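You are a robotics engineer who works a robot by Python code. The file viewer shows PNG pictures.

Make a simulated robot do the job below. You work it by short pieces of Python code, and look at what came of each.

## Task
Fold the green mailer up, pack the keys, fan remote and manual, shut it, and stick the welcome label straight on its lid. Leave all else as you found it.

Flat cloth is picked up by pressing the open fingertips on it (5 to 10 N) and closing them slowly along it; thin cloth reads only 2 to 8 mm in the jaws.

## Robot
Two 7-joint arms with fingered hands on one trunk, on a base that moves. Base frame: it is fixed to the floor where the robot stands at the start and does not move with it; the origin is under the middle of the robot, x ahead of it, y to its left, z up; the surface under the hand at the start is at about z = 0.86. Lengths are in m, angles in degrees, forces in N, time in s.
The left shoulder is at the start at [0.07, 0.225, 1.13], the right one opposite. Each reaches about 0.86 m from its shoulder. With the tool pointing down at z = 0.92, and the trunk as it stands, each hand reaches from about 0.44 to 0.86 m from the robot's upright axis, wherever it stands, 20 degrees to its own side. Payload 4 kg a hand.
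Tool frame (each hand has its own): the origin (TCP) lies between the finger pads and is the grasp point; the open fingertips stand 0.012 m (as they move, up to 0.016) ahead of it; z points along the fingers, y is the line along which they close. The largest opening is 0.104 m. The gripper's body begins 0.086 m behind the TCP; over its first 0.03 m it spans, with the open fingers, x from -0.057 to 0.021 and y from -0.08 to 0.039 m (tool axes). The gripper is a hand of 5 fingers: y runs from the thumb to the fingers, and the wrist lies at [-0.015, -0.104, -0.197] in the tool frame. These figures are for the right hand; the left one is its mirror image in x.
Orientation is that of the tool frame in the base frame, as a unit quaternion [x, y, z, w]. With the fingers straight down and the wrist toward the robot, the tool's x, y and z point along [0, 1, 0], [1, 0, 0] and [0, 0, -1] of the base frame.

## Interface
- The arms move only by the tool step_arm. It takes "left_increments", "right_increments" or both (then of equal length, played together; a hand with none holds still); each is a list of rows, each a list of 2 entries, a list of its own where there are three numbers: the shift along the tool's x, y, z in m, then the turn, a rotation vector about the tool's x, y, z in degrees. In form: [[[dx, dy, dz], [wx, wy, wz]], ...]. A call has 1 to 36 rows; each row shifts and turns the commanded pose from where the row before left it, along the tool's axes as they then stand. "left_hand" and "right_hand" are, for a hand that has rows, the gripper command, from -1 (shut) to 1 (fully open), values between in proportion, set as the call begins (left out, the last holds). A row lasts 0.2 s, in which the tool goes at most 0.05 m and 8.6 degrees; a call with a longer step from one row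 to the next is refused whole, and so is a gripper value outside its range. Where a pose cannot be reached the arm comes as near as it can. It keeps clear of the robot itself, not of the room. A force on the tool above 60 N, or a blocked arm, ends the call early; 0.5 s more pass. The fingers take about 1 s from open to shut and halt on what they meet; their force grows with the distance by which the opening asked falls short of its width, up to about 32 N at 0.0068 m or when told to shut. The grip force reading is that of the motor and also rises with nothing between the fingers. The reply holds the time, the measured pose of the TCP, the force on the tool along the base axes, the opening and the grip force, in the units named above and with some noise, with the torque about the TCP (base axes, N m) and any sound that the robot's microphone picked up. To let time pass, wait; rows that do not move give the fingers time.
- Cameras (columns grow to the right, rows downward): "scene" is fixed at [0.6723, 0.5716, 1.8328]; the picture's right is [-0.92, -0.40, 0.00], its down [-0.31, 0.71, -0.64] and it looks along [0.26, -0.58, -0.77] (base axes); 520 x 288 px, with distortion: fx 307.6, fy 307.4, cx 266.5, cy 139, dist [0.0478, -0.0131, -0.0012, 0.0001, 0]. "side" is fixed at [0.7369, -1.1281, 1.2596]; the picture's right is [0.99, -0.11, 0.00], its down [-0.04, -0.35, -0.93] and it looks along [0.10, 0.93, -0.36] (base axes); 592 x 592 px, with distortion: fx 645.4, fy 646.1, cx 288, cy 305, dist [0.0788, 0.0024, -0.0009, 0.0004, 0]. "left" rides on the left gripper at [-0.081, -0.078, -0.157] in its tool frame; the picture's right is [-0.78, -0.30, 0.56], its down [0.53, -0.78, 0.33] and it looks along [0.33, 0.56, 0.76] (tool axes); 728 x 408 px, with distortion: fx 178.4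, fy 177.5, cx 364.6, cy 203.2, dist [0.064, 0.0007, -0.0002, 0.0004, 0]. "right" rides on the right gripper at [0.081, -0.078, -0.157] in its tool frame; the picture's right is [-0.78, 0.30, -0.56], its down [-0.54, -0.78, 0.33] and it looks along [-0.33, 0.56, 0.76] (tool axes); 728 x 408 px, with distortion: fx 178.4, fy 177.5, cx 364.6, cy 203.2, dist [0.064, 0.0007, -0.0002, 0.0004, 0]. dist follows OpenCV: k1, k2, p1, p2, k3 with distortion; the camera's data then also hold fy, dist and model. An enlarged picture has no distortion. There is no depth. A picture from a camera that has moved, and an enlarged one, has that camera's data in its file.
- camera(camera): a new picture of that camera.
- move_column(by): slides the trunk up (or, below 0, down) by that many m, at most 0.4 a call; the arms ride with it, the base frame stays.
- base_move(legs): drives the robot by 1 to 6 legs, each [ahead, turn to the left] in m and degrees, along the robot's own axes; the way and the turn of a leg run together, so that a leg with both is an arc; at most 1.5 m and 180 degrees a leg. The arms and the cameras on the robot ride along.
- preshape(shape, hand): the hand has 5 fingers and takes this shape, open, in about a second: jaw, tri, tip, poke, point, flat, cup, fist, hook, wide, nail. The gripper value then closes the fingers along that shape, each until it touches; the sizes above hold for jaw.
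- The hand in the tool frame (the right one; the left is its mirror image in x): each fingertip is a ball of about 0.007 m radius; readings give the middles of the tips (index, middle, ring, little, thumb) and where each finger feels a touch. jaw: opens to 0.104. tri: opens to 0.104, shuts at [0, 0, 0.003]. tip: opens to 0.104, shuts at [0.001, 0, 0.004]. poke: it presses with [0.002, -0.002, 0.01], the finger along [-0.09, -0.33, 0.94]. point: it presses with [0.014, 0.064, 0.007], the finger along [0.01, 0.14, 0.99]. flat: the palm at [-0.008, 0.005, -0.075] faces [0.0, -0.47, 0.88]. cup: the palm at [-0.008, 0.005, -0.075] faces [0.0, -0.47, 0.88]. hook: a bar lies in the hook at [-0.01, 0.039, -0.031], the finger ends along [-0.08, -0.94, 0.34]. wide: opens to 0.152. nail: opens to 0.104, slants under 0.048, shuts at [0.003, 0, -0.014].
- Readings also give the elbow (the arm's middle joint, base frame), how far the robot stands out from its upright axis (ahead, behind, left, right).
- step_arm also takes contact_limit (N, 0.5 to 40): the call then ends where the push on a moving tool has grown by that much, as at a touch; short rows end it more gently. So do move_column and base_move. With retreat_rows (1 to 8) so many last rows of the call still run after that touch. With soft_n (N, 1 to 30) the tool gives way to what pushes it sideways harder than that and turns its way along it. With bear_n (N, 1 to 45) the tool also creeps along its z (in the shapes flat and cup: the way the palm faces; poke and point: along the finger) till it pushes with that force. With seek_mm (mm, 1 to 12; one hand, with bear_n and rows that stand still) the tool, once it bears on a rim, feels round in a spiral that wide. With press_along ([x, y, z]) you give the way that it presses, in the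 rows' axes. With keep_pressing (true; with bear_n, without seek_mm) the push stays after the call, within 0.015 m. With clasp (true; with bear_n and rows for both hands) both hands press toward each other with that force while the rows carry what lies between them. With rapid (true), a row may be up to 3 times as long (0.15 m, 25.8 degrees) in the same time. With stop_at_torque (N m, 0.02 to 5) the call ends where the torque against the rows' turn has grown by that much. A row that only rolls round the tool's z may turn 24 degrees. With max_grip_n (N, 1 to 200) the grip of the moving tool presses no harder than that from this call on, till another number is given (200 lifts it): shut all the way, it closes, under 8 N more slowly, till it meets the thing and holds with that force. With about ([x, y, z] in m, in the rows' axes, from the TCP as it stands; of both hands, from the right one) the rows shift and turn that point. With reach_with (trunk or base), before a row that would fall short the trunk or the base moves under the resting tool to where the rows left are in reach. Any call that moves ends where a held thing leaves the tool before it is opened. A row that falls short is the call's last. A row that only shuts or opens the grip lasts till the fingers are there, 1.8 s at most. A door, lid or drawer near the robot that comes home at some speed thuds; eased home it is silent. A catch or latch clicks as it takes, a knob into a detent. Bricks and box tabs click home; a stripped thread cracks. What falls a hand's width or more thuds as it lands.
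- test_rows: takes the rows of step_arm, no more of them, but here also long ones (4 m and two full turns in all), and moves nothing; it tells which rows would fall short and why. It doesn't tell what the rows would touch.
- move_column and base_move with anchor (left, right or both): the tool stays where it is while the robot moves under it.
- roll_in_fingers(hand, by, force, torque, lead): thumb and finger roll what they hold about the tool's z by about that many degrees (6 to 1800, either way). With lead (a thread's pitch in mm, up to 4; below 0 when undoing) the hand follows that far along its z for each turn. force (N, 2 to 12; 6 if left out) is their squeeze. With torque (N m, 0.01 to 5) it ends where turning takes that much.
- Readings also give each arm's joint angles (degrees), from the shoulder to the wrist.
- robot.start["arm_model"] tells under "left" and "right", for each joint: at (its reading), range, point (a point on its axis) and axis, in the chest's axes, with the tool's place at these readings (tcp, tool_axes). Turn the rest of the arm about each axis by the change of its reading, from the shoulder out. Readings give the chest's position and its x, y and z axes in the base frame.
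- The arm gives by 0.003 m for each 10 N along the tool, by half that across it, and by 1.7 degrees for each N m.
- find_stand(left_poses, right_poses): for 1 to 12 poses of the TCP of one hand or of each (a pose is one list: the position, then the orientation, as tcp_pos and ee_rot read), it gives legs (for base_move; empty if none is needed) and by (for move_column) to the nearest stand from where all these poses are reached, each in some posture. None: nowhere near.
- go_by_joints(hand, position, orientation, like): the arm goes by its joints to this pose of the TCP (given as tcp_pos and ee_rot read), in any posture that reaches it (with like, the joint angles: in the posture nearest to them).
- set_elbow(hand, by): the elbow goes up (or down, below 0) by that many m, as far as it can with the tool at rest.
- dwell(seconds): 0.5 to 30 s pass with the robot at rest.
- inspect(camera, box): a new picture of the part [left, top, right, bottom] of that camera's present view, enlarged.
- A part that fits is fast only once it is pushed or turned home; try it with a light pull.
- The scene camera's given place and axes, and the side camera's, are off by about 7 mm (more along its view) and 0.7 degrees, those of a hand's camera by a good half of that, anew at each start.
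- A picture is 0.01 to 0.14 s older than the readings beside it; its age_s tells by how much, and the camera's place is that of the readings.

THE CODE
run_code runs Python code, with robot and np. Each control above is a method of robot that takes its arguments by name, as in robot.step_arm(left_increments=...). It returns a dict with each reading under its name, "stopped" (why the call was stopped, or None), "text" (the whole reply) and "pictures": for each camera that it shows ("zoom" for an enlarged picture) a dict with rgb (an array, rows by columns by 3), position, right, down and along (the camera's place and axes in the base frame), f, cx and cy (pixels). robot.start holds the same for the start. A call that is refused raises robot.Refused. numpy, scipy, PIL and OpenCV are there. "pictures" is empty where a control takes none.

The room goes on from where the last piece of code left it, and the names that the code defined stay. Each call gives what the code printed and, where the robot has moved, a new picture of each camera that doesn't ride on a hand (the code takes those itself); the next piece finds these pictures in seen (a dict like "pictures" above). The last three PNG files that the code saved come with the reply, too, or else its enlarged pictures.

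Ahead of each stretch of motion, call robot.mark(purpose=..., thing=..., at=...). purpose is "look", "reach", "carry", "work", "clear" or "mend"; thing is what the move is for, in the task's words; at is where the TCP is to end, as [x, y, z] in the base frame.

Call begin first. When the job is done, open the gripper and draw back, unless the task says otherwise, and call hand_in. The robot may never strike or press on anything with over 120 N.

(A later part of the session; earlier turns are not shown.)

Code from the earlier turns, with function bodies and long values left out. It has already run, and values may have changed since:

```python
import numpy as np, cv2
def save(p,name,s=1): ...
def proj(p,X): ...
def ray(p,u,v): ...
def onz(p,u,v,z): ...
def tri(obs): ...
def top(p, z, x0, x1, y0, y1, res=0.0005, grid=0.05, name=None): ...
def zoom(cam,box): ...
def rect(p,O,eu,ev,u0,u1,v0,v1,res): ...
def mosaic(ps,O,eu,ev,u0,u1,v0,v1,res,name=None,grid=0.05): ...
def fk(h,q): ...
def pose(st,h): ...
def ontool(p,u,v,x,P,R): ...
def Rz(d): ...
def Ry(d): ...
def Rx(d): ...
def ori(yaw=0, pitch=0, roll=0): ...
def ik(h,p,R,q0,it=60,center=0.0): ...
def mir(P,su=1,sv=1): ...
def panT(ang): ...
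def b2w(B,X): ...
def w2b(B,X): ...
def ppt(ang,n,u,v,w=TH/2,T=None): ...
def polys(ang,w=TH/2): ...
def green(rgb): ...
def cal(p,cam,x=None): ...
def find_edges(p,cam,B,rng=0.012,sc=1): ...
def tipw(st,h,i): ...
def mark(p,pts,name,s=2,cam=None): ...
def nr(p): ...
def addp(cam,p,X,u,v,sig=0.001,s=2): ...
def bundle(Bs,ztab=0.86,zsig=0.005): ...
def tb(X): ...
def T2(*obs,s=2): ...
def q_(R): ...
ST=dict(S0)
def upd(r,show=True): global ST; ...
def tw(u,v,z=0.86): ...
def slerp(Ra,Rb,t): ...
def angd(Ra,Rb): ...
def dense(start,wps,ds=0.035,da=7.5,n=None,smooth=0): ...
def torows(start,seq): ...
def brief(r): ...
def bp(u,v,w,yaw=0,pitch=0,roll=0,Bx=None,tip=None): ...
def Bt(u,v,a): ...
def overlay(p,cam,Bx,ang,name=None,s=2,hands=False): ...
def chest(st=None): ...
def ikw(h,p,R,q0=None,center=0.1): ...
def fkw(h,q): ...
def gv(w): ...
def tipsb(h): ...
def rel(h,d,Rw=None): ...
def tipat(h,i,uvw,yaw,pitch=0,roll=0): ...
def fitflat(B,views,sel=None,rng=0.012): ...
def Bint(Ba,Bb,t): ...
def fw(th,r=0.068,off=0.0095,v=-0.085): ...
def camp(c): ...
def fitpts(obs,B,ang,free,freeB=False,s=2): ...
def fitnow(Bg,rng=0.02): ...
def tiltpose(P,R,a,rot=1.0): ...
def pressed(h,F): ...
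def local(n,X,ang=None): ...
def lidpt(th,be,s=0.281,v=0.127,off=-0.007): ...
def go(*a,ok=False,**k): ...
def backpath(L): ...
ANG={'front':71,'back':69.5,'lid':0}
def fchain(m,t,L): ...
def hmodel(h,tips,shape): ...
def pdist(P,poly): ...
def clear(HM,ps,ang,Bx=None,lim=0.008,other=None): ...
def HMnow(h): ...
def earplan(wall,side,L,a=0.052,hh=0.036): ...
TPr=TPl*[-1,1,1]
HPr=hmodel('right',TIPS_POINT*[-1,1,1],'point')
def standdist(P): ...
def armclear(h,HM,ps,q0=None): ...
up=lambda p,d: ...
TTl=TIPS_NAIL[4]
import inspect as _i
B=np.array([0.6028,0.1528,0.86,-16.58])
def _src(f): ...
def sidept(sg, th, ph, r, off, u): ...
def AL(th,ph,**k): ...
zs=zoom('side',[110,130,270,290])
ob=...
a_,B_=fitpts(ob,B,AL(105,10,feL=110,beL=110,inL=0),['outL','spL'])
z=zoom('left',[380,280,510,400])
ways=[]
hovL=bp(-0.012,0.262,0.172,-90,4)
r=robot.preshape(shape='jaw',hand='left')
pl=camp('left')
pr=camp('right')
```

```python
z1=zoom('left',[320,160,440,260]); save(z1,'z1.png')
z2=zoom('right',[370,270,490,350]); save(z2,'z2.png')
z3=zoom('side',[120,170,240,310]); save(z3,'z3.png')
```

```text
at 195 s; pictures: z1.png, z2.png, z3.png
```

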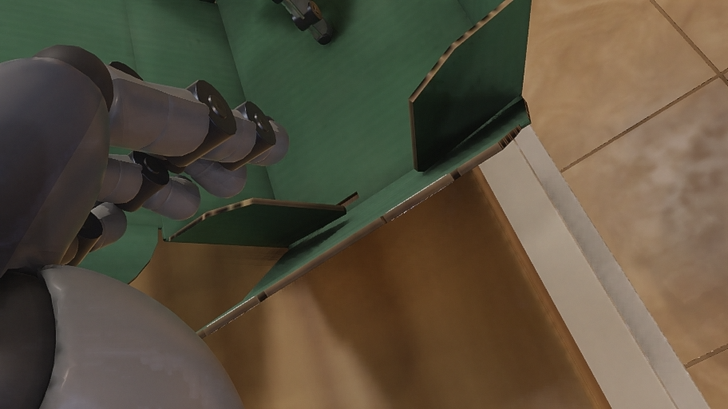

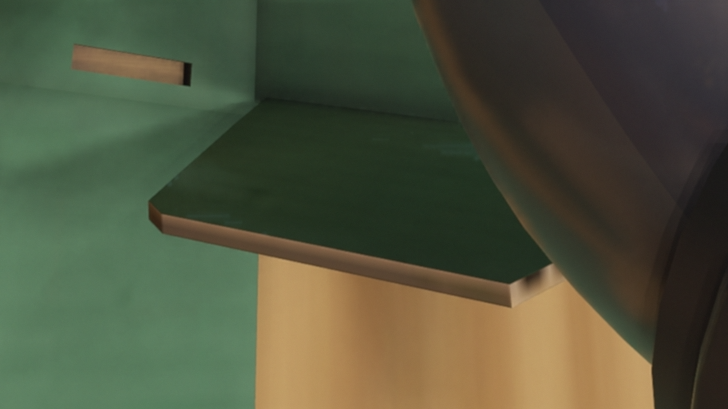

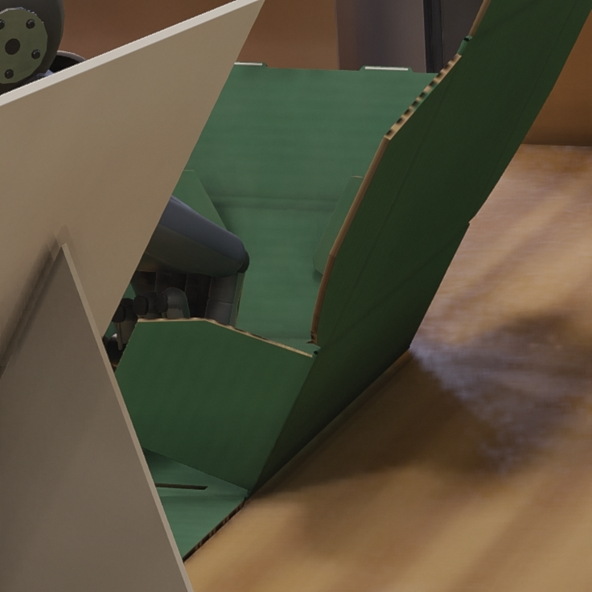

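```python
ob=[('right',z2,(512,295),'beR',0.1335,-0.1888,0.0015),('right',z2,(157,219),'beR',0.0835,-0.1888,0.0015),
('side',z3,(139,320),'beR',0.1335,-0.1888,0.0015),('side',z3,(205,319),'beR',0.1465,-0.1635,0.0015),('side',z3,(312,354),'beR',0.1495,-0.1165,0.0015),
('right',z2,(131,65),'floor',0.041,-0.1128,0.003),('right',z2,(259,103),'floor',0.0753,-0.119,0.003)]
a_,B_=fitpts(ob,B,AL(50,10),['beR','back'],s=1)
a2,B2=fitpts(ob,B,AL(50,10),['beR','back'],freeB=True,s=1)
X=T2(('right',z2,512,295),('side',z3,139,320),s=1)
print(X)
print(ppt(a_,'beR',0.1335,-0.1888), ppt(a_,'beR',0.1465,-0.1635), ppt(a_,'beR',0.1495,-0.1165))
ob=[('right',pr,(964,44),'inL',0.0712,0.275,0.003),('left',pl,(831,393),'inL',-0.0712,0.275,0.0015),('left',pl,(841,381),'outL',-0.078,0.1955,0.0015)]
a3,_=fitpts(ob,B,AL(50,10,inL=0),['outL','spL'])
ob=[('right',pr,(397,513),'front',-0.152,-0.1165,0.0015),('left',pl,(843,312),'front',-0.152,0.1165,0.0015),('left',pl,(763,200),'front',-0.152,-0.1165,0.0015),('right',pr,(712,640),'feR',-0.1335,-0.1888,0.0015)]
a4,_=fitpts(ob,B,AL(50,10,inL=0),['front','feR'])
```

```text
{'beR': np.float64(74.2), 'back': np.float64(62.7)} [  0.6028   0.1528   0.86   -16.58  ] res mm [2.4 1.2 0.4 1.4 1.8 0.4 3.5]
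{'beR': np.float64(73.8), 'back': np.float64(63.1)} [  0.6006   0.1533   0.86   -15.4304] res mm [2.6 1.3 0.7 1.6 1.8 0.4 2.6]
(array([0.6036, 0.01  , 0.9451]), array([0.001, 0.001]))
[ 0.0409 -0.1362  0.0838] [ 0.0685 -0.1293  0.0842] [ 0.1101 -0.1165  0.0661]
{'outL': np.float64(48.1), 'spL': np.float64(5.7)} [  0.6028   0.1528   0.86   -16.58  ] res mm [2.6 0.8 1.7]
{'front': np.float64(63.4), 'feR': np.float64(75.6)} [  0.6028   0.1528   0.86   -16.58  ] res mm [1.9 1.9 0.8 0. ]
at 195 s; pictures: none, as the robot has not moved
```

```python
ANG.update(front=63.5,back=62.7,beR=74,feR=75.6,outL=48,spL=5.7,inL=0,feL=72,beL=70)
TMw=np.array([-0.011,0.083,-0.012])
def Gpt(th,ear=74):
    a=dict(ANG); a.update(back=th,beR=ear); return np.array(ppt(a,'beR',0.1465,-0.1635))
for th in (62.7,70,80,90): print(th,Gpt(th).round(4))
G0=Gpt(62.7)
hovR=bp(G0[0]+0.002,G0[1],G0[2]+0.007+0.022,-10,0,tip=TMw)
w1=bp(0.008,-0.025,0.06,68,0,tip=TPr); w2=bp(0.018,-0.055,0.115,45,0,tip=TPr); w3=bp(0.04,-0.10,0.125,15,0,tip=TPr)
r=go(right=[w1,w2,w3,hovR],ds=0.03,test=True,start={'right':pressed('right',16)})
for w_ in (w1,w2,w3,hovR): print(clear(HPr,w_,ANG,lim=0.02), armclear('right',HPr,w_))
```

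```text
62.7 [ 0.0686 -0.1295  0.0842]
70 [ 0.0582 -0.1295  0.0824]
80 [ 0.0444 -0.1295  0.078 ]
90 [ 0.0316 -0.1295  0.0712]
15 rows: every row is in reach
 (np.float64(0.22350141876878693), np.float64(1.0291974725986413e-07), np.float64(29.934148799077747))
 (np.float64(0.2635327408892904), np.float64(2.0609163460322862e-05), np.float64(15.49288025988264))
 (np.float64(0.24361240207771095), np.float64(3.048598700395001e-05), np.float64(8.39429439362803))
 (np.float64(0.2578025640517687), np.float64(5.0847717938435376e-05), np.float64(6.448931156851103))
at 195 s; pictures: scene, side
```

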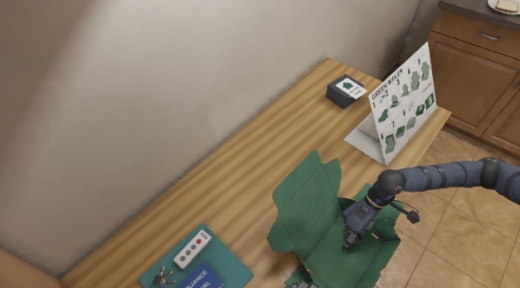

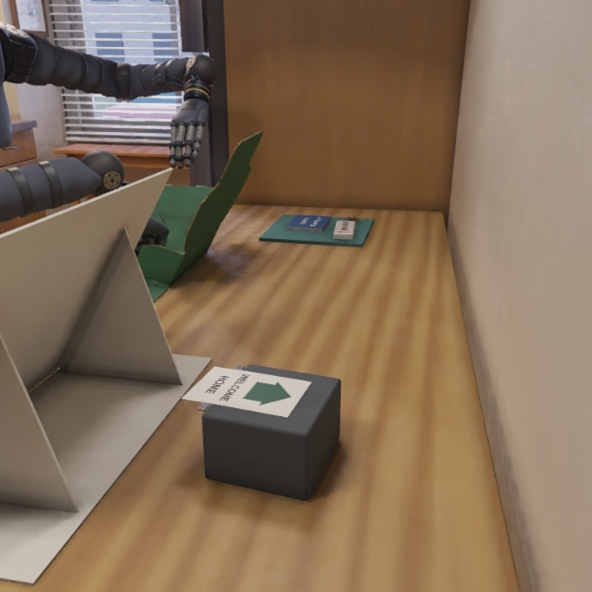

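```python
G1=Gpt(90)
s1=bp(G0[0]+0.002,G0[1],G0[2]+0.007,-10,0,tip=TMw)
s2=bp(G1[0]+0.002,G1[1],G1[2]+0.007,-10,0,tip=TMw)
s3=bp(G1[0]+0.002,G1[1],G1[2]+0.007,-10,8,tip=TMw)
s4=bp(G1[0]+0.002,G1[1],G1[2]+0.007,-10,10,tip=np.array([-0.011,0.0605,0.004]))
r=go(right=[w1,w2,w3,hovR,s1,s2,s3,s4],ds=0.03,test=True,start={'right':pressed('right',16)})
q0=None
for w_ in (w1,w2,w3,hovR,s1,s2,s3,s4):
    q,e,m=ikw('right',w_,q0=q0)[:3]; q0=q
    print(np.round(q),e,m)
```

```text
21 rows: every row is in reach
Traceback (most recent call last):
  File "code74", line 9, in <module>
    q,e,m=ikw('right',w_,q0=q0)[:3]; q0=q
          ~~~^^^^^^^^^^^^^^^^^^
TypeError: ikw() missing 1 required positional argument: 'R'
at 195 s; pictures: scene, side
```

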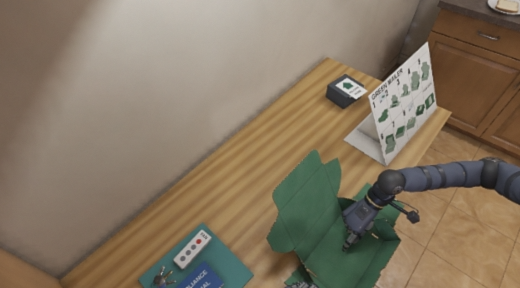

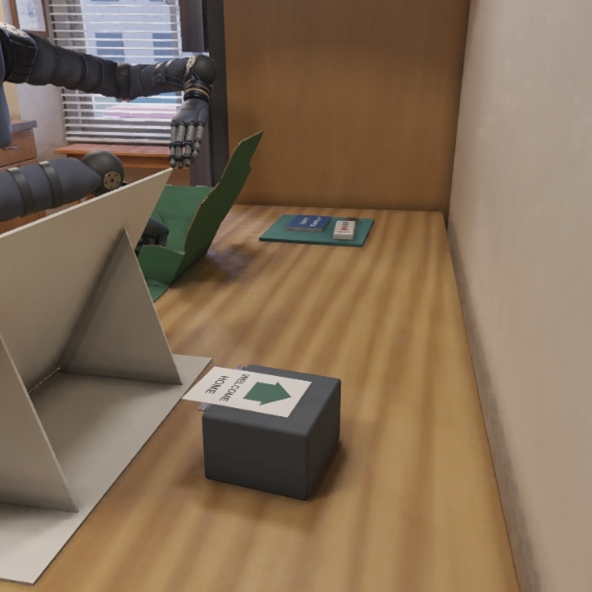

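```python
q0=None
for w_ in (w1,w2,w3,hovR,s1,s2,s3,s4):
    q,e,m=ikw('right',w_[0],w_[1],q0=q0)[:3]; q0=q
    print(np.round(q),e,m)
```

```text
[ 36.  47. -49. 114.  68. -65. -17.] 1.0291974725986413e-07 29.934148799077747
[ 35.  51. -43. 129.  55. -72.  16.] 2.0609184425169955e-05 15.492865523378129
[ 35.  49. -44. 136.  36. -88.  49.] 2.992126878388111e-05 8.394133335551572
[  41.   37.  -58.  131.   21. -106.   75.] 4.868044924894838e-05 9.064145616736283
[  44.   40.  -65.  129.   20. -101.   80.] 3.9075219744743934e-05 13.819222320797806
[  45.   42.  -72.  134.   18. -102.   87.] 4.59061502513618e-05 9.699954043795373
[  44.   42.  -80.  135.    5. -101.   91.] 4.459285295950825e-05 9.130119732688513
[  48.   43.  -80.  134.    7. -100.   91.] 4.289399266831275e-05 9.762173513611486
at 195 s; pictures: none, as the robot has not moved
```

```python
robot.mark(purpose='reach',thing='front and back walls of the green mailer',at=[float(x) for x in hovR[0]])
r=go(right=[w1,w2,w3,hovR],ds=0.03,start={'right':pressed('right',16)})
r=robot.preshape(shape='wide',hand='right'); upd(r,False); brief(r)
print(ST['right_fingertips'], ST['right_gripper_width']); print(tipsb('right'))
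pr=camp('right'); overlay(pr,'right',B,ANG,'or.png')
pl=camp('left'); overlay(pl,'left',B,ANG,'ol.png')
z3=zoom('side',[120,170,240,310]); save(z3,'z3.png')
```

```text
t=199.5 stopped=None
   right joints allow a turn about the tool's z of: [10.0, -260.0]
   left jaw box [-0.0107  0.2626  0.1696] F [-0.3  0.   0.1] w 0.099 g 0.0 q [ 62  64 -60 105 114 -74 -58]
   right point box [-0.0099 -0.102   0.1065] F [-0.   0.5 -0.6] w 0.0001 g 0.0 q [  36   32  -52  131   15 -112   67]
t=200.4 stopped=None
   left jaw box [-0.0105  0.2626  0.1695] F [ 0.3 -0.2  0. ] w 0.099 g 0.1 q [ 62  64 -60 105 114 -74 -58]
   right wide box [-0.0099 -0.1019  0.1063] F [ 0.5 -0.3  0.3] w 0.1266 g 0.1 q [  36   32  -52  131   15 -112   67]
[[0.0057, 0.0817, -0.0137], [-0.0112, 0.076, -0.0094], [-0.0285, 0.0771, -0.0134], [-0.0455, 0.0662, -0.0268], [0.0015, -0.0811, -0.0106]] 0.1266
[[ 0.0716 -0.11    0.1196]
 [ 0.063  -0.1258  0.1161]
 [ 0.0611 -0.1428  0.1208]
 [ 0.0475 -0.1571  0.135 ]
 [-0.0894 -0.0857  0.1169]]
at 201 s; pictures: scene, side, or.png, ol.png, z3.png
```

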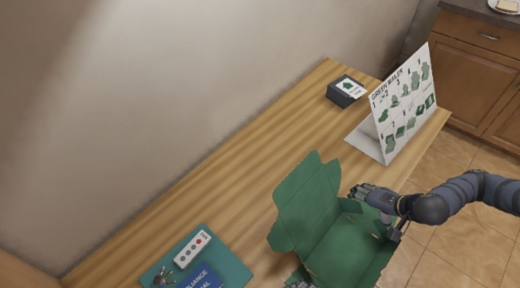

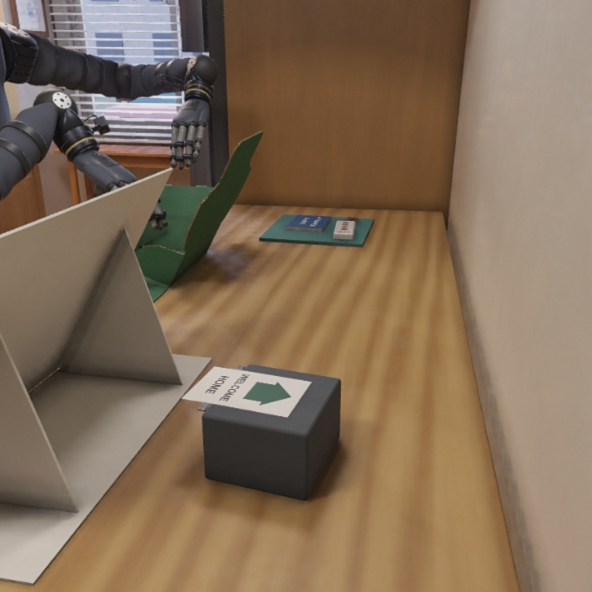

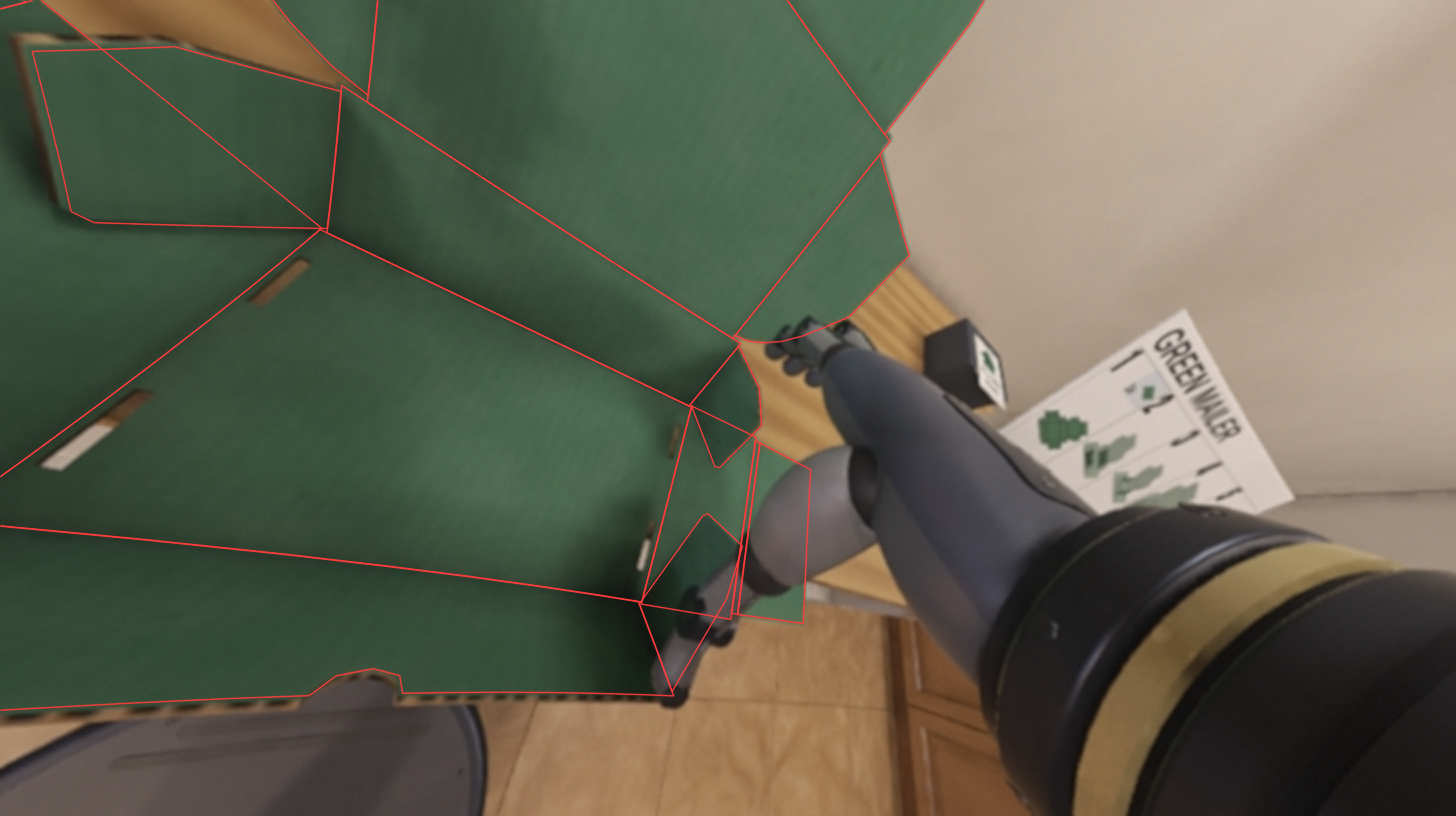

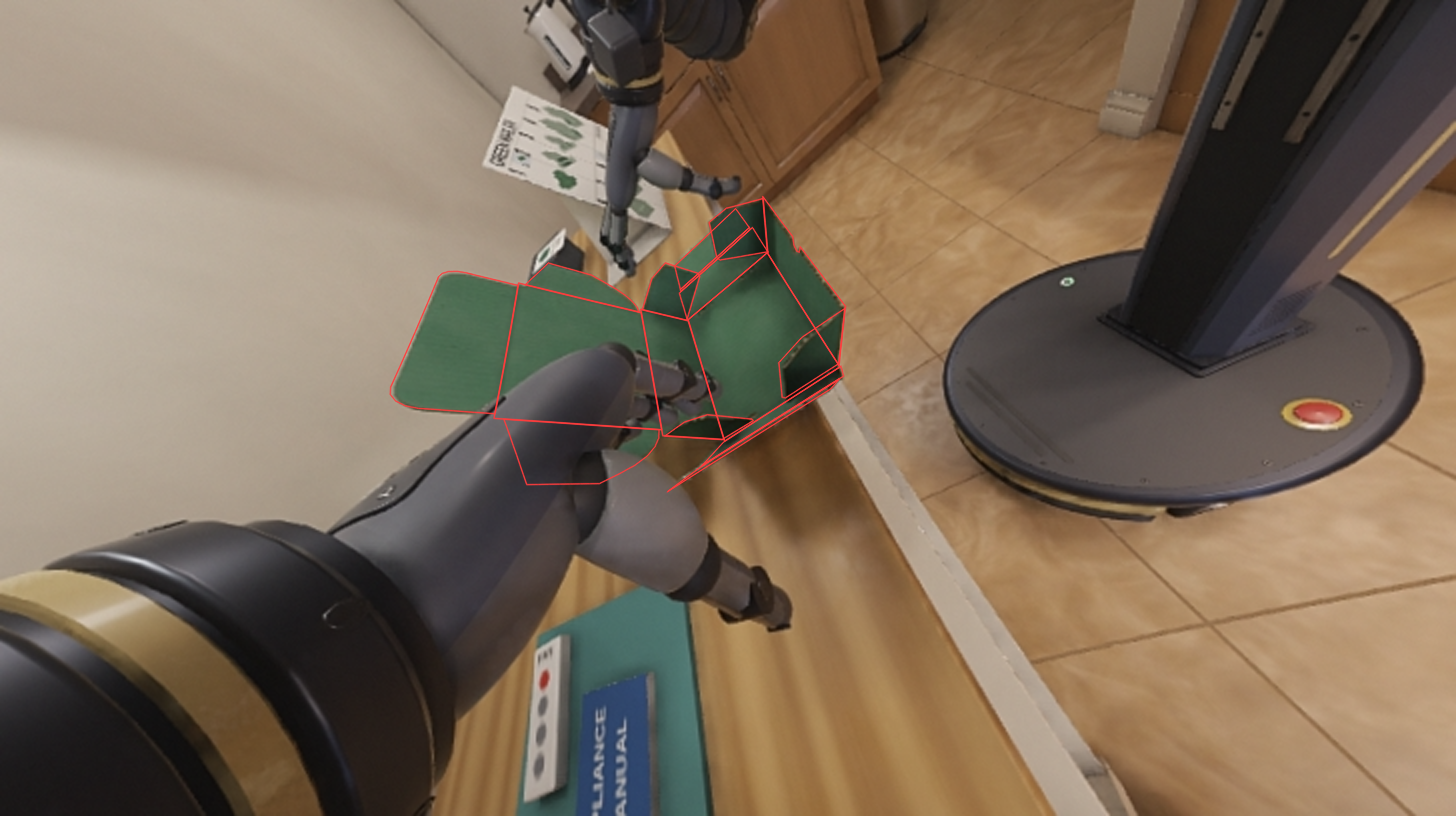

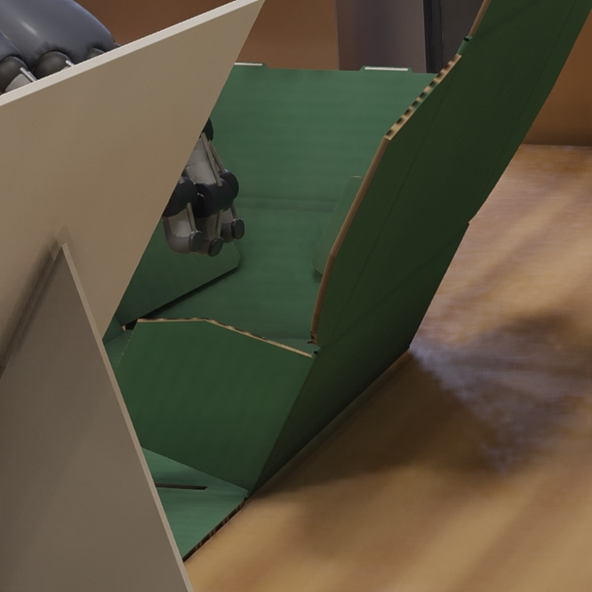

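```python
r=robot.camera(camera='right'); print(r['text'][:900]); print([k for k in r.keys()])
```

```text
taken
['stopped', 'text', 'taken', 'pictures']
at 201 s; pictures: none, as the robot has not moved
```

```python
TMw=np.array([-0.0112,0.080,-0.0105])
pa=bp(G0[0]+0.001,G0[1],G0[2]+0.007+0.008,-10,1,tip=TMw)
robot.mark(purpose='reach',thing='back right ear of the green mailer',at=[float(x) for x in pa[0]])
r=go(right=[pa],ds=0.01,right_hand=1)
print(ST['right_fingertips'], ST['right_gripper_width']); print(tipsb('right'))
z3=zoom('side',[130,200,200,290]); save(z3,'z3.png')
z2=zoom('right',[340,140,440,230]); save(z2,'z2.png')
```

```text
t=201.6 stopped=None
   right joints allow a turn about the tool's z of: [10.0, -260.0]
   left jaw box [-0.0104  0.2628  0.1695] F [-0.4  0.2  0.7] w 0.099 g 0.2 q [ 62  64 -60 105 114 -74 -58]
   right wide box [-0.007  -0.1051  0.0851] F [ 0.1 -0.2  0.2] w 0.1519 g 0.0 q [  32   34  -51  130   13 -105   69]
[[0.0059, 0.0822, -0.0149], [-0.0109, 0.0833, -0.0126], [-0.0286, 0.0833, -0.0176], [-0.0448, 0.0773, -0.0374], [0.0009, -0.0834, -0.0144]] 0.1519
[[ 0.0747 -0.1138  0.1011]
 [ 0.0729 -0.1306  0.0988]
 [ 0.0696 -0.148   0.1038]
 [ 0.0606 -0.1628  0.1236]
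 [-0.0891 -0.0893  0.0984]]
at 202 s; pictures: scene, side, z3.png, z2.png
```

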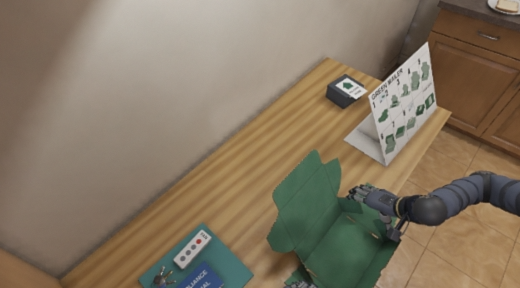

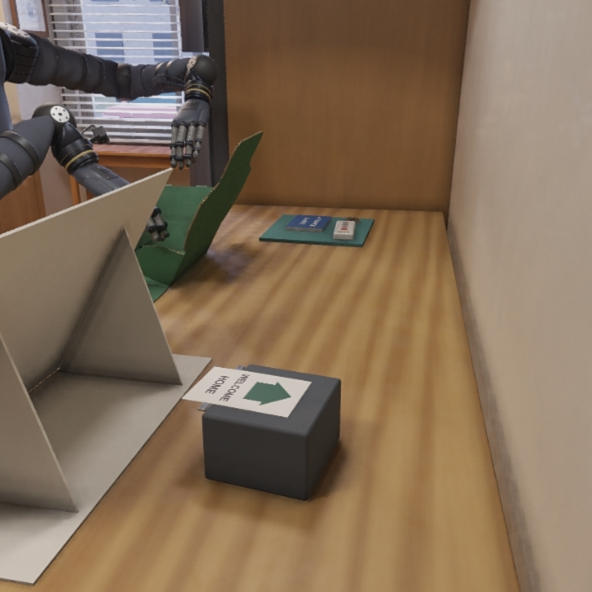

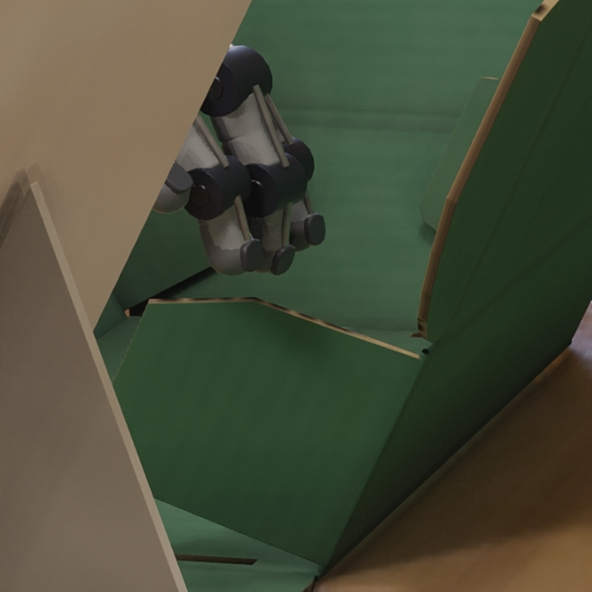

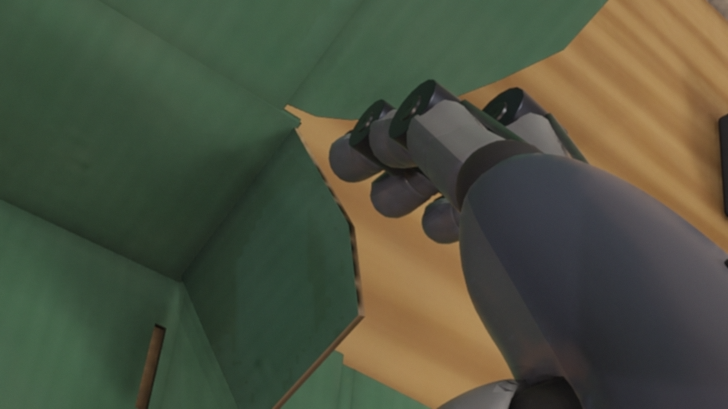

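```python
T=tipsb('right')
pts=[b2w(B,t) if False else None for t in T]
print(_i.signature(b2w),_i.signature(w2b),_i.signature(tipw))
X=T2(('right',z2,353,228),('side',z3,257,299),s=1); print(X)
X2=T2(('right',z2,392,196),('side',z3,262,252),s=1); print(X2)
X3=T2(('right',z2,352,160),('side',z3,297,222),s=1); print(X3)
for x in (X,X2,X3):
    try: print(w2b(x[0]).round(4))
    except Exception as e: print(w2b(B,x[0]).round(4))
print(T[:2])
```

```text
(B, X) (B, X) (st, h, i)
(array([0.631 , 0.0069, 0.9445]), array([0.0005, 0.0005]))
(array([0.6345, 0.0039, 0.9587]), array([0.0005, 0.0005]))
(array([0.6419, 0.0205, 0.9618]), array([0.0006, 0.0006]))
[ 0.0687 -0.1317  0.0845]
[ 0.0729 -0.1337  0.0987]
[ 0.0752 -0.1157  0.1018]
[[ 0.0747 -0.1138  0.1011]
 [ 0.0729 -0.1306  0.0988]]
at 202 s; pictures: none, as the robot has not moved
```

```python
TMw=np.array([-0.0109,0.0833,-0.0126])
ways=[]
for th,pt,dz in [(62.7,1,0),(69,1,-0.0005),(76,1,-0.001),(83,2,-0.0015),(90,4,-0.0025),(90.5,8,-0.004)]:
    G=Gpt(th); ways.append(bp(G[0]+0.0008,G[1]+0.0008,G[2]+0.007+dz,-10,pt,tip=TMw))
robot.mark(purpose='work',thing='back wall of the green mailer',at=[float(x) for x in ways[-1][0]])
r=go(right=ways,ds=0.005,da=2,still=2)
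print(tipsb('right'))
A2=dict(ANG); A2.update(back=90)
pr=camp('right'); overlay(pr,'right',B,A2,'or.png')
z3=zoom('side',[120,170,240,310]); save(z3,'z3.png')
pl=camp('left'); overlay(pl,'left',B,A2,'ol.png')
```

```text
t=205.2 stopped=None
   left_mean force: [0.18, 0.09, 0.44]
   right_mean force: [-5.01, 0.91, 12.04]
   right_touch: [-, [-0.01, 0.0869, -0.0056], -, -, [0.0002, -0.0627, -0.0208]]
   right joints allow a turn about the tool's z of: [20.0, -300.0]
   left jaw box [-0.0129  0.2619  0.17  ] F [-0.5 -0.1 -0.9] w 0.099 g 0.1 q [ 62  64 -60 105 114 -73 -58]
   right wide box [-0.05   -0.1024  0.0556] F [-4.8  0.1 12.1] w 0.1518 g 0.0 q [  25   37  -61  136   -4 -102   75]
[[ 0.0291 -0.1101  0.0822]
 [ 0.0278 -0.1267  0.0803]
 [ 0.024  -0.1442  0.0849]
 [ 0.0125 -0.1588  0.1035]
 [-0.1342 -0.0881  0.0608]]
at 205 s; pictures: scene, side, or.png, z3.png, ol.png
```

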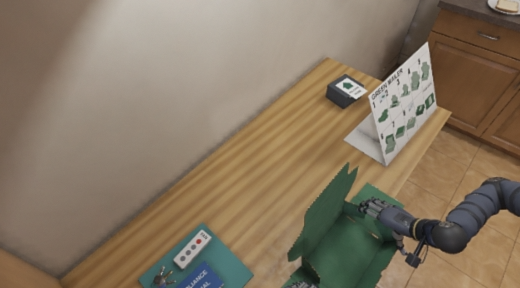

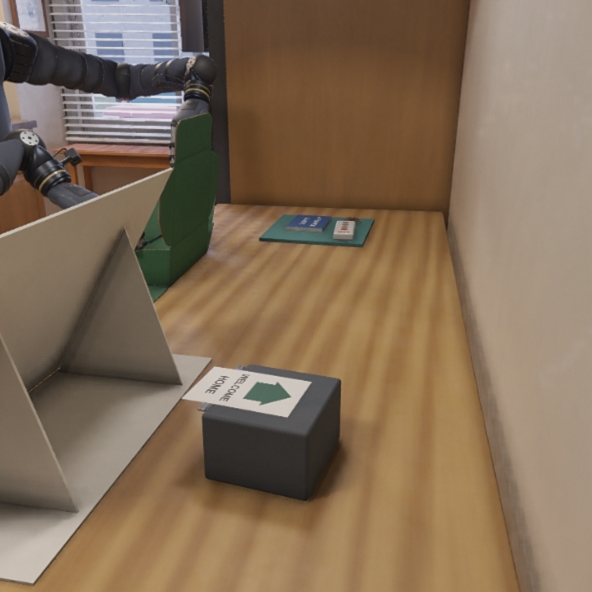

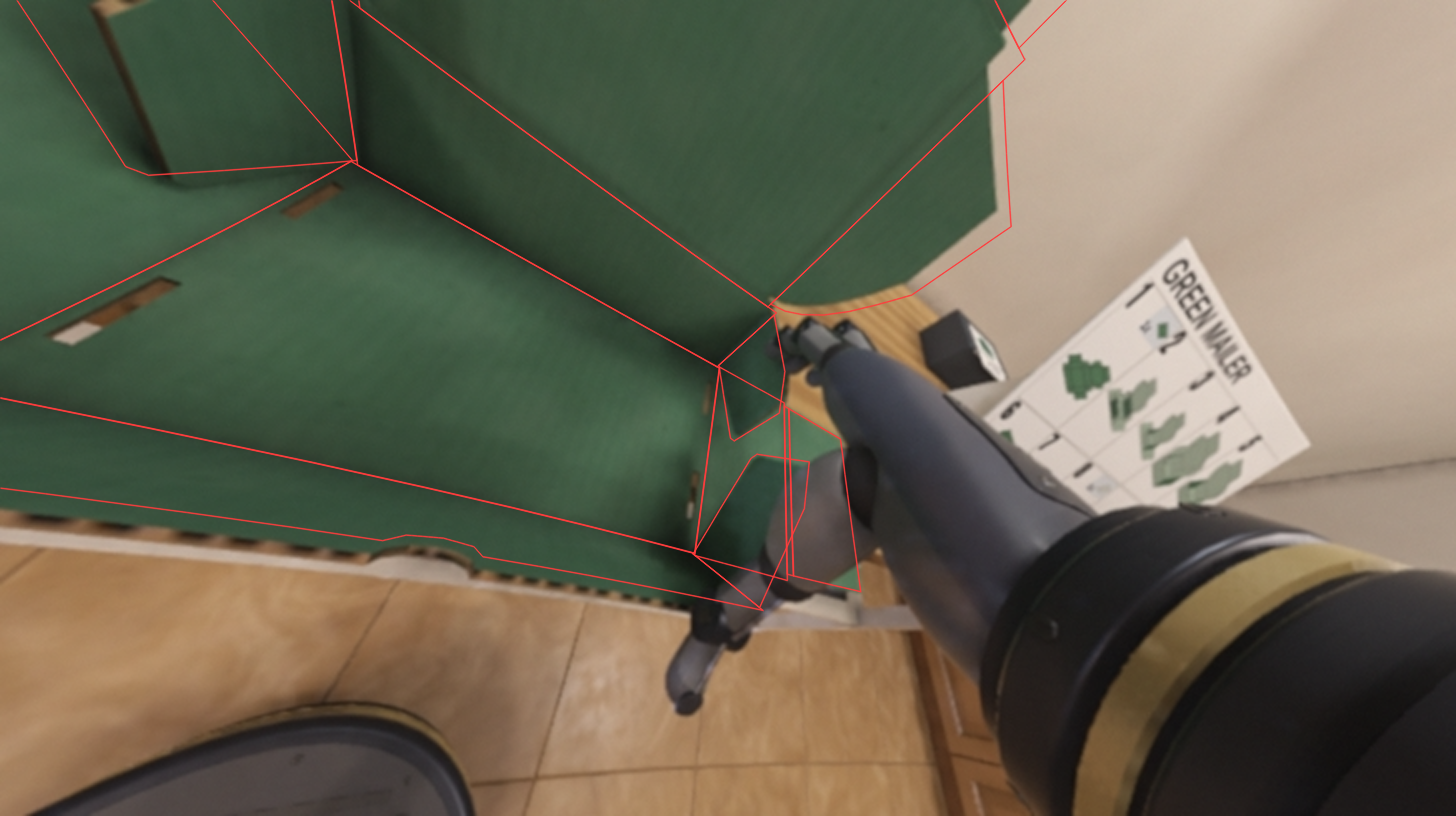

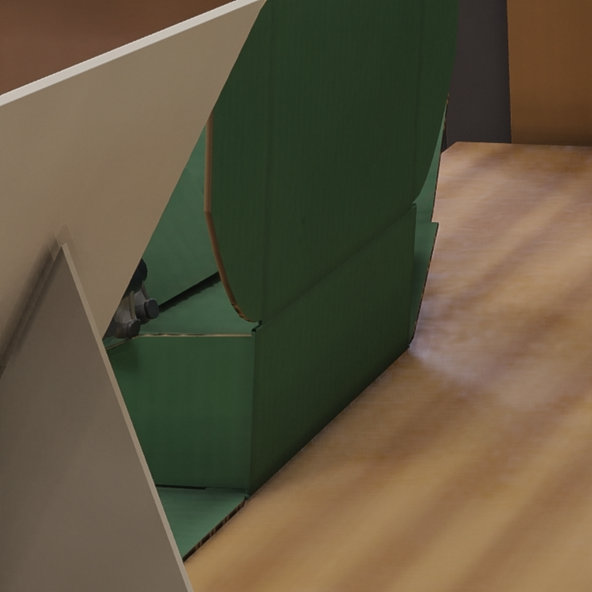

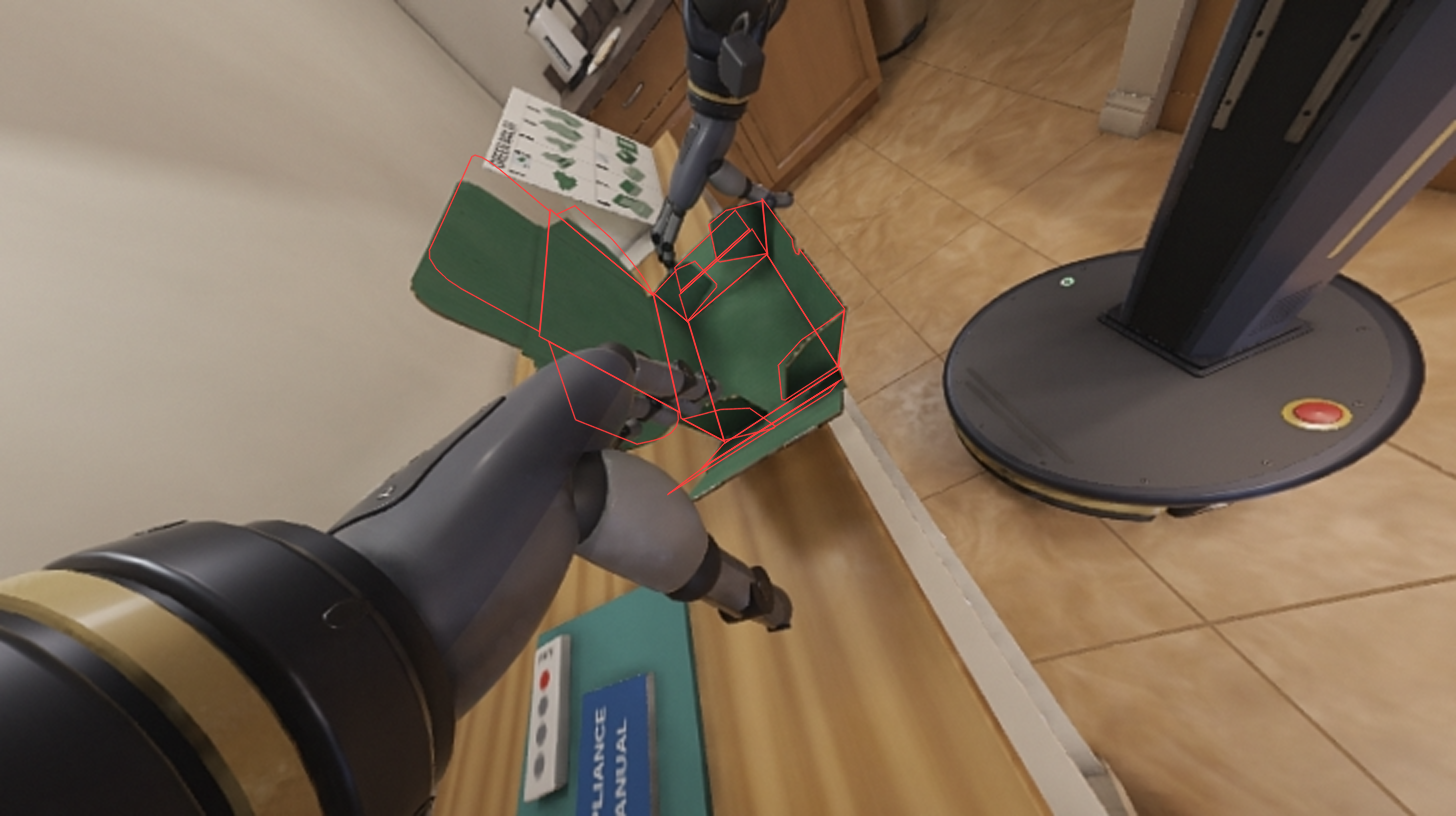

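```python
print(ST['right_moment'])
cmdR=ways[-1]
def tipW(W):
    s=(0.152-W)/0.048
    return np.array([-0.011,(W+0.0147)/2,-0.0126+0.0166*(1.35*s-0.35*s*s)])
gw=lambda W: 2*W/0.152-1
tgt=bp(0.0335,-0.1285,0.0758,-10,7,tip=tipW(0.139))
robot.mark(purpose='work',thing='front wall of the green mailer',at=[float(x) for x in tgt[0]])
r=go(right=[tgt],ds=0.02,still=2,start={'right':cmdR},right_hand=gw(0.139)); cmdR=tgt
print(ST['right_fingertips'],ST['right_moment']); print(tipsb('right'))
pr=camp('right'); overlay(pr,'right',B,A2,'or.png')
```

```text
[0.04, 0.12, -0.02]
t=206.3 stopped=None
   left_mean force: [0.14, 0.14, 0.27]
   right_mean force: [-0.38, -0.13, 1.06]
   right_touch: [-, -, -, -, [0.0004, -0.0598, -0.0155]]
   right joints allow a turn about the tool's z of: [50.0, -280.0]
   left jaw box [-0.0097  0.261   0.1691] F [ 0.9 -0.3  0.3] w 0.099 g 0.1 q [ 62  64 -60 105 114 -73 -58]
   right wide box [-0.0382 -0.1049  0.0593] F [-0.5 -0.8  0.5] w 0.1422 g 5.4 q [  26   37  -59  135   -1 -102   74]
[[0.0063, 0.075, -0.0085], [-0.0113, 0.0761, -0.0088], [-0.0282, 0.0725, -0.0074], [-0.0434, 0.0696, -0.0282], [-0.0004, -0.0762, -0.0096]] [0.03, 0.03, 0.02]
[[ 0.0352 -0.1111  0.077 ]
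 [ 0.0333 -0.1287  0.0774]
 [ 0.027  -0.1447  0.0755]
 [ 0.0191 -0.1588  0.0958]
 [-0.1139 -0.0922  0.0595]]
at 206 s; pictures: scene, side, or.png
```

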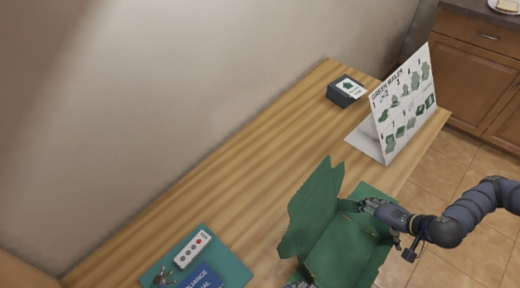

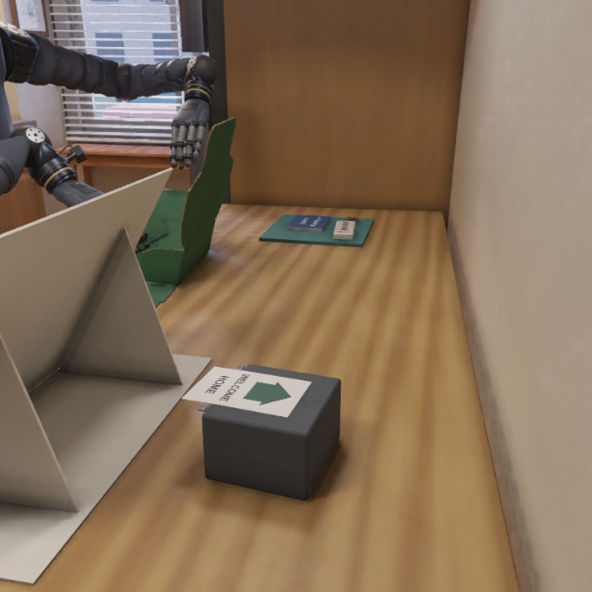

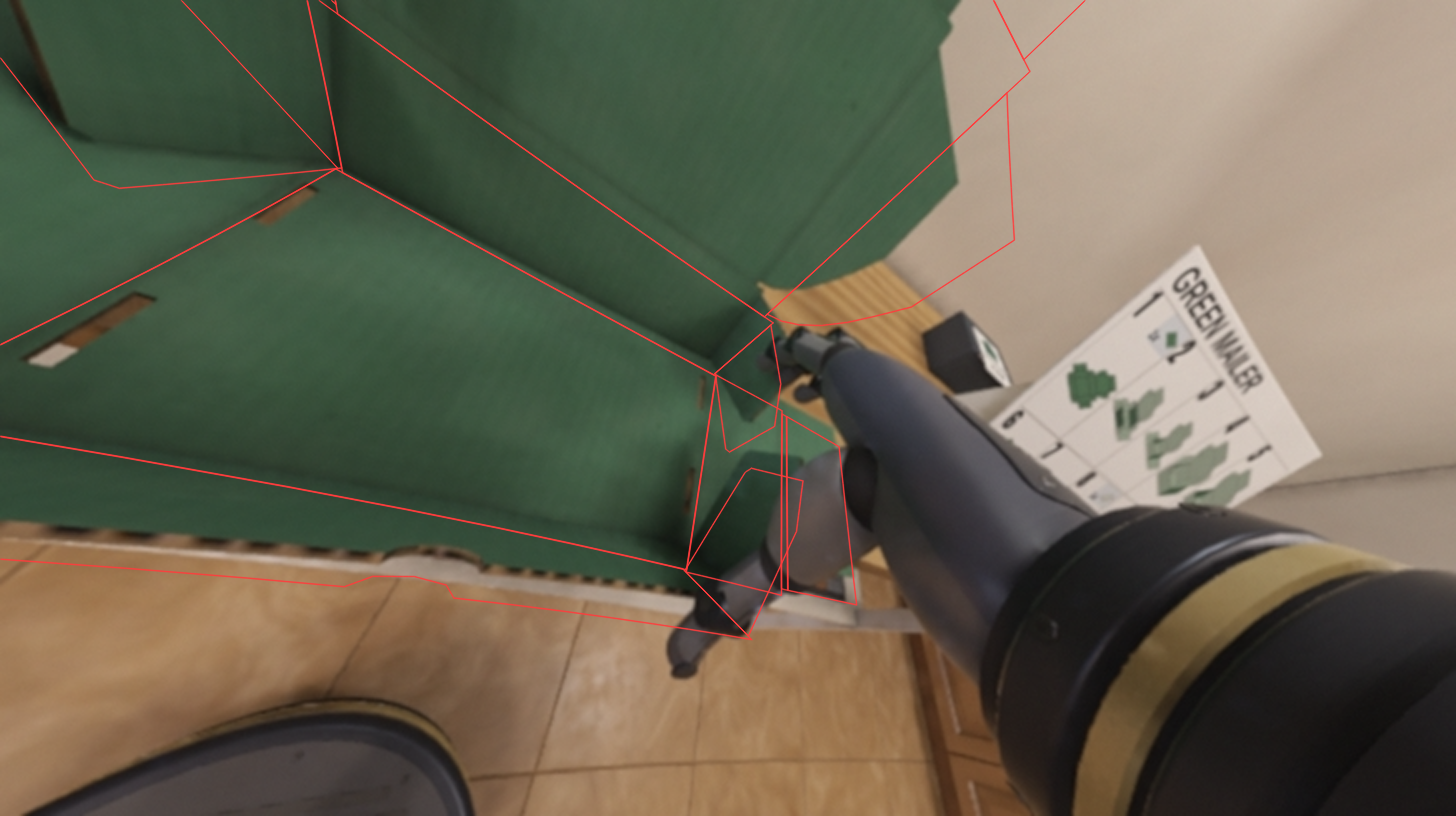

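```python
z2=zoom('right',[340,130,440,240]); save(z2,'z2.png')
z3=zoom('side',[120,200,220,310]); save(z3,'z3.png')
pl=camp('left'); save(pl,'l.png',2)
```

```text
at 206 s; pictures: z2.png, z3.png, l.png
```

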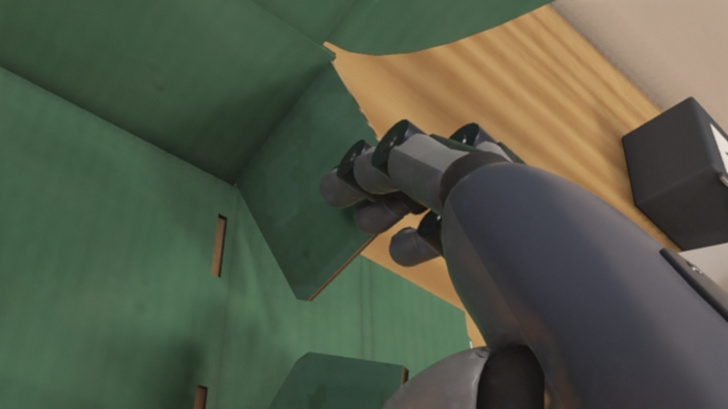

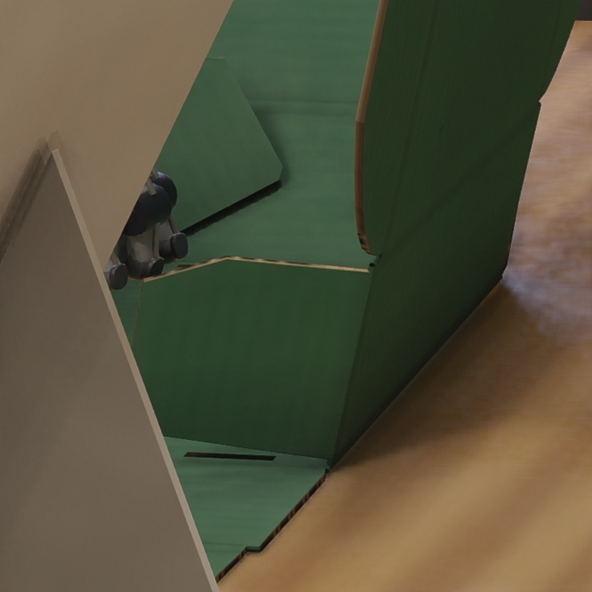

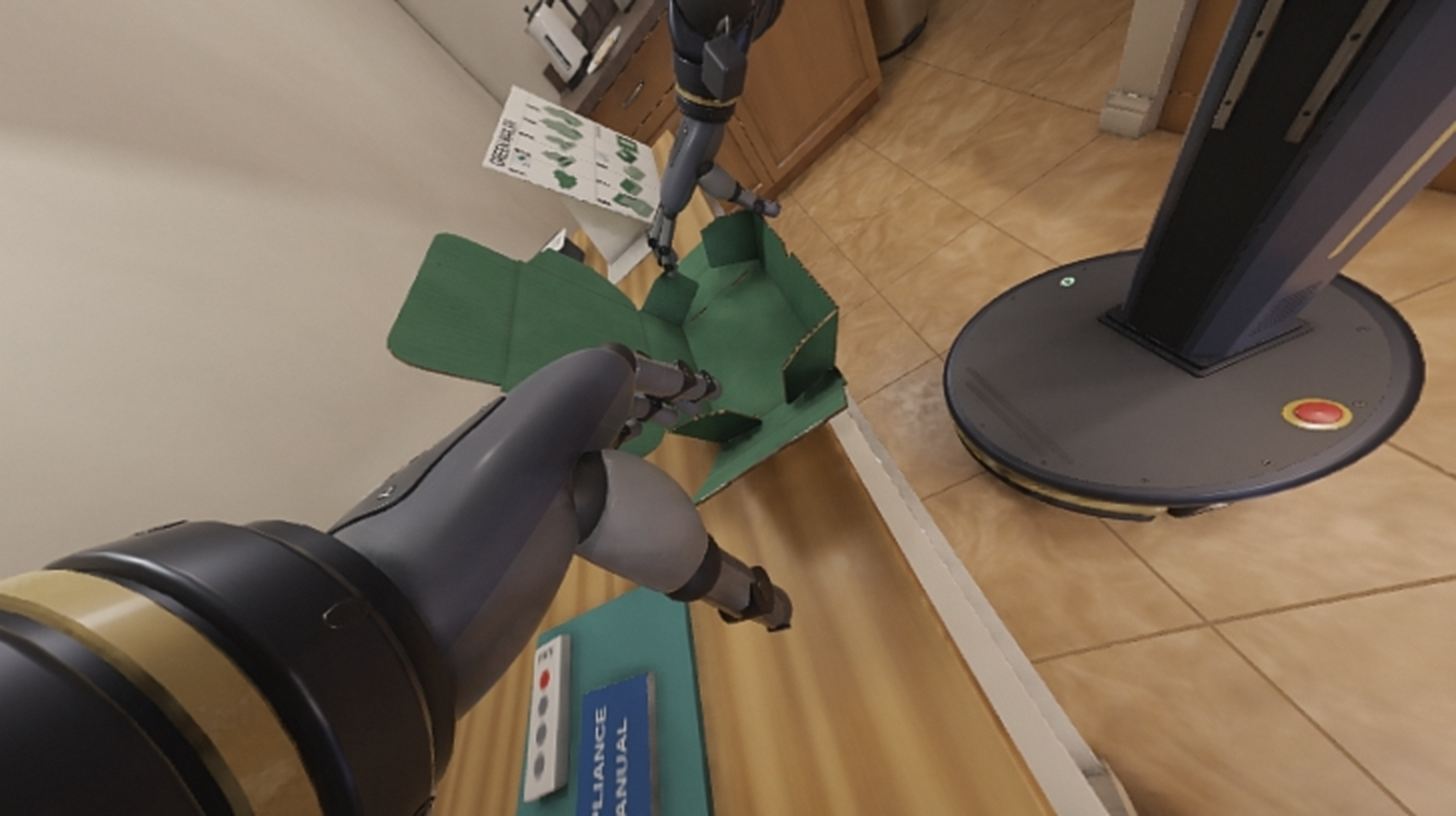

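```python
def sc(p,px,py,k): return (p,(px*k,py*k))
ob=[('right',pr,(91,329),'floor',-0.041,0.1128,0.003),('right',pr,(289,205),'floor',0.041,0.1128,0.003),
('right',z2,(2*219,2*246),'floor',0.041,-0.1128,0.003),('right',z2,(2*237,2*185),'floor',0.0753,-0.119,0.003),
('side',z3,(2*230,2*456),'floor',0.041,-0.1128,0.003),('side',z3,(2*249,2*549),'outR',0.078,-0.1955,0.0015),
('side',z3,(2*146,2*279),'beR',0.1335,-0.1888,0.0015),('side',z3,(2*232,2*258),'beR',0.1465,-0.1635,0.0015),('side',z3,(2*368,2*270),'beR',0.1495,-0.1165,0.0015),
('right',z2,(2*311,2*299),'beR',0.0835,-0.1888,0.0015),('right',z2,(2*335,2*58),'back',0.152,-0.1165,0.0015),
('left',pl,(838,308),'front',-0.152,0.1165,0.0015),('left',pl,(754,210),'front',-0.152,-0.1165,0.0015),
('left',pl,(846,407),'inL',-0.0712,0.275,0.0015),('left',pl,(697,502),'inL',0.0712,0.275,0.0015),('left',pl,(847,383),'outL',-0.078,0.1955,0.0015)]
a_,B_=fitpts(ob,B,ANG,['back','beR','front','outL'],freeB=True)
overlay(pr,'right',B_,a_,'or.png'); overlay(pl,'left',B_,a_,'ol.png')
print([w2b(B_,b2w(B,t)).round(4) for t in tipsb('right')])
```

```text
{'back': np.float64(74.0), 'beR': np.float64(67.0), 'front': np.float64(67.2), 'outL': np.float64(42.5)} [  0.6088   0.1532   0.86   -14.0764] res mm [1.  1.  0.7 2.9 0.8 3.  0.1 0.9 1.4 1.5 0.5 0.7 6.4 3.9 9.9 3.4]
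[array([ 0.0246, -0.1144,  0.077 ]), array([ 0.0219, -0.1318,  0.0774]), array([ 0.015 , -0.1476,  0.0755]), array([ 0.0064, -0.1613,  0.0958]), array([-0.1235, -0.0889,  0.0595])]
at 206 s; pictures: or.png, ol.png
```

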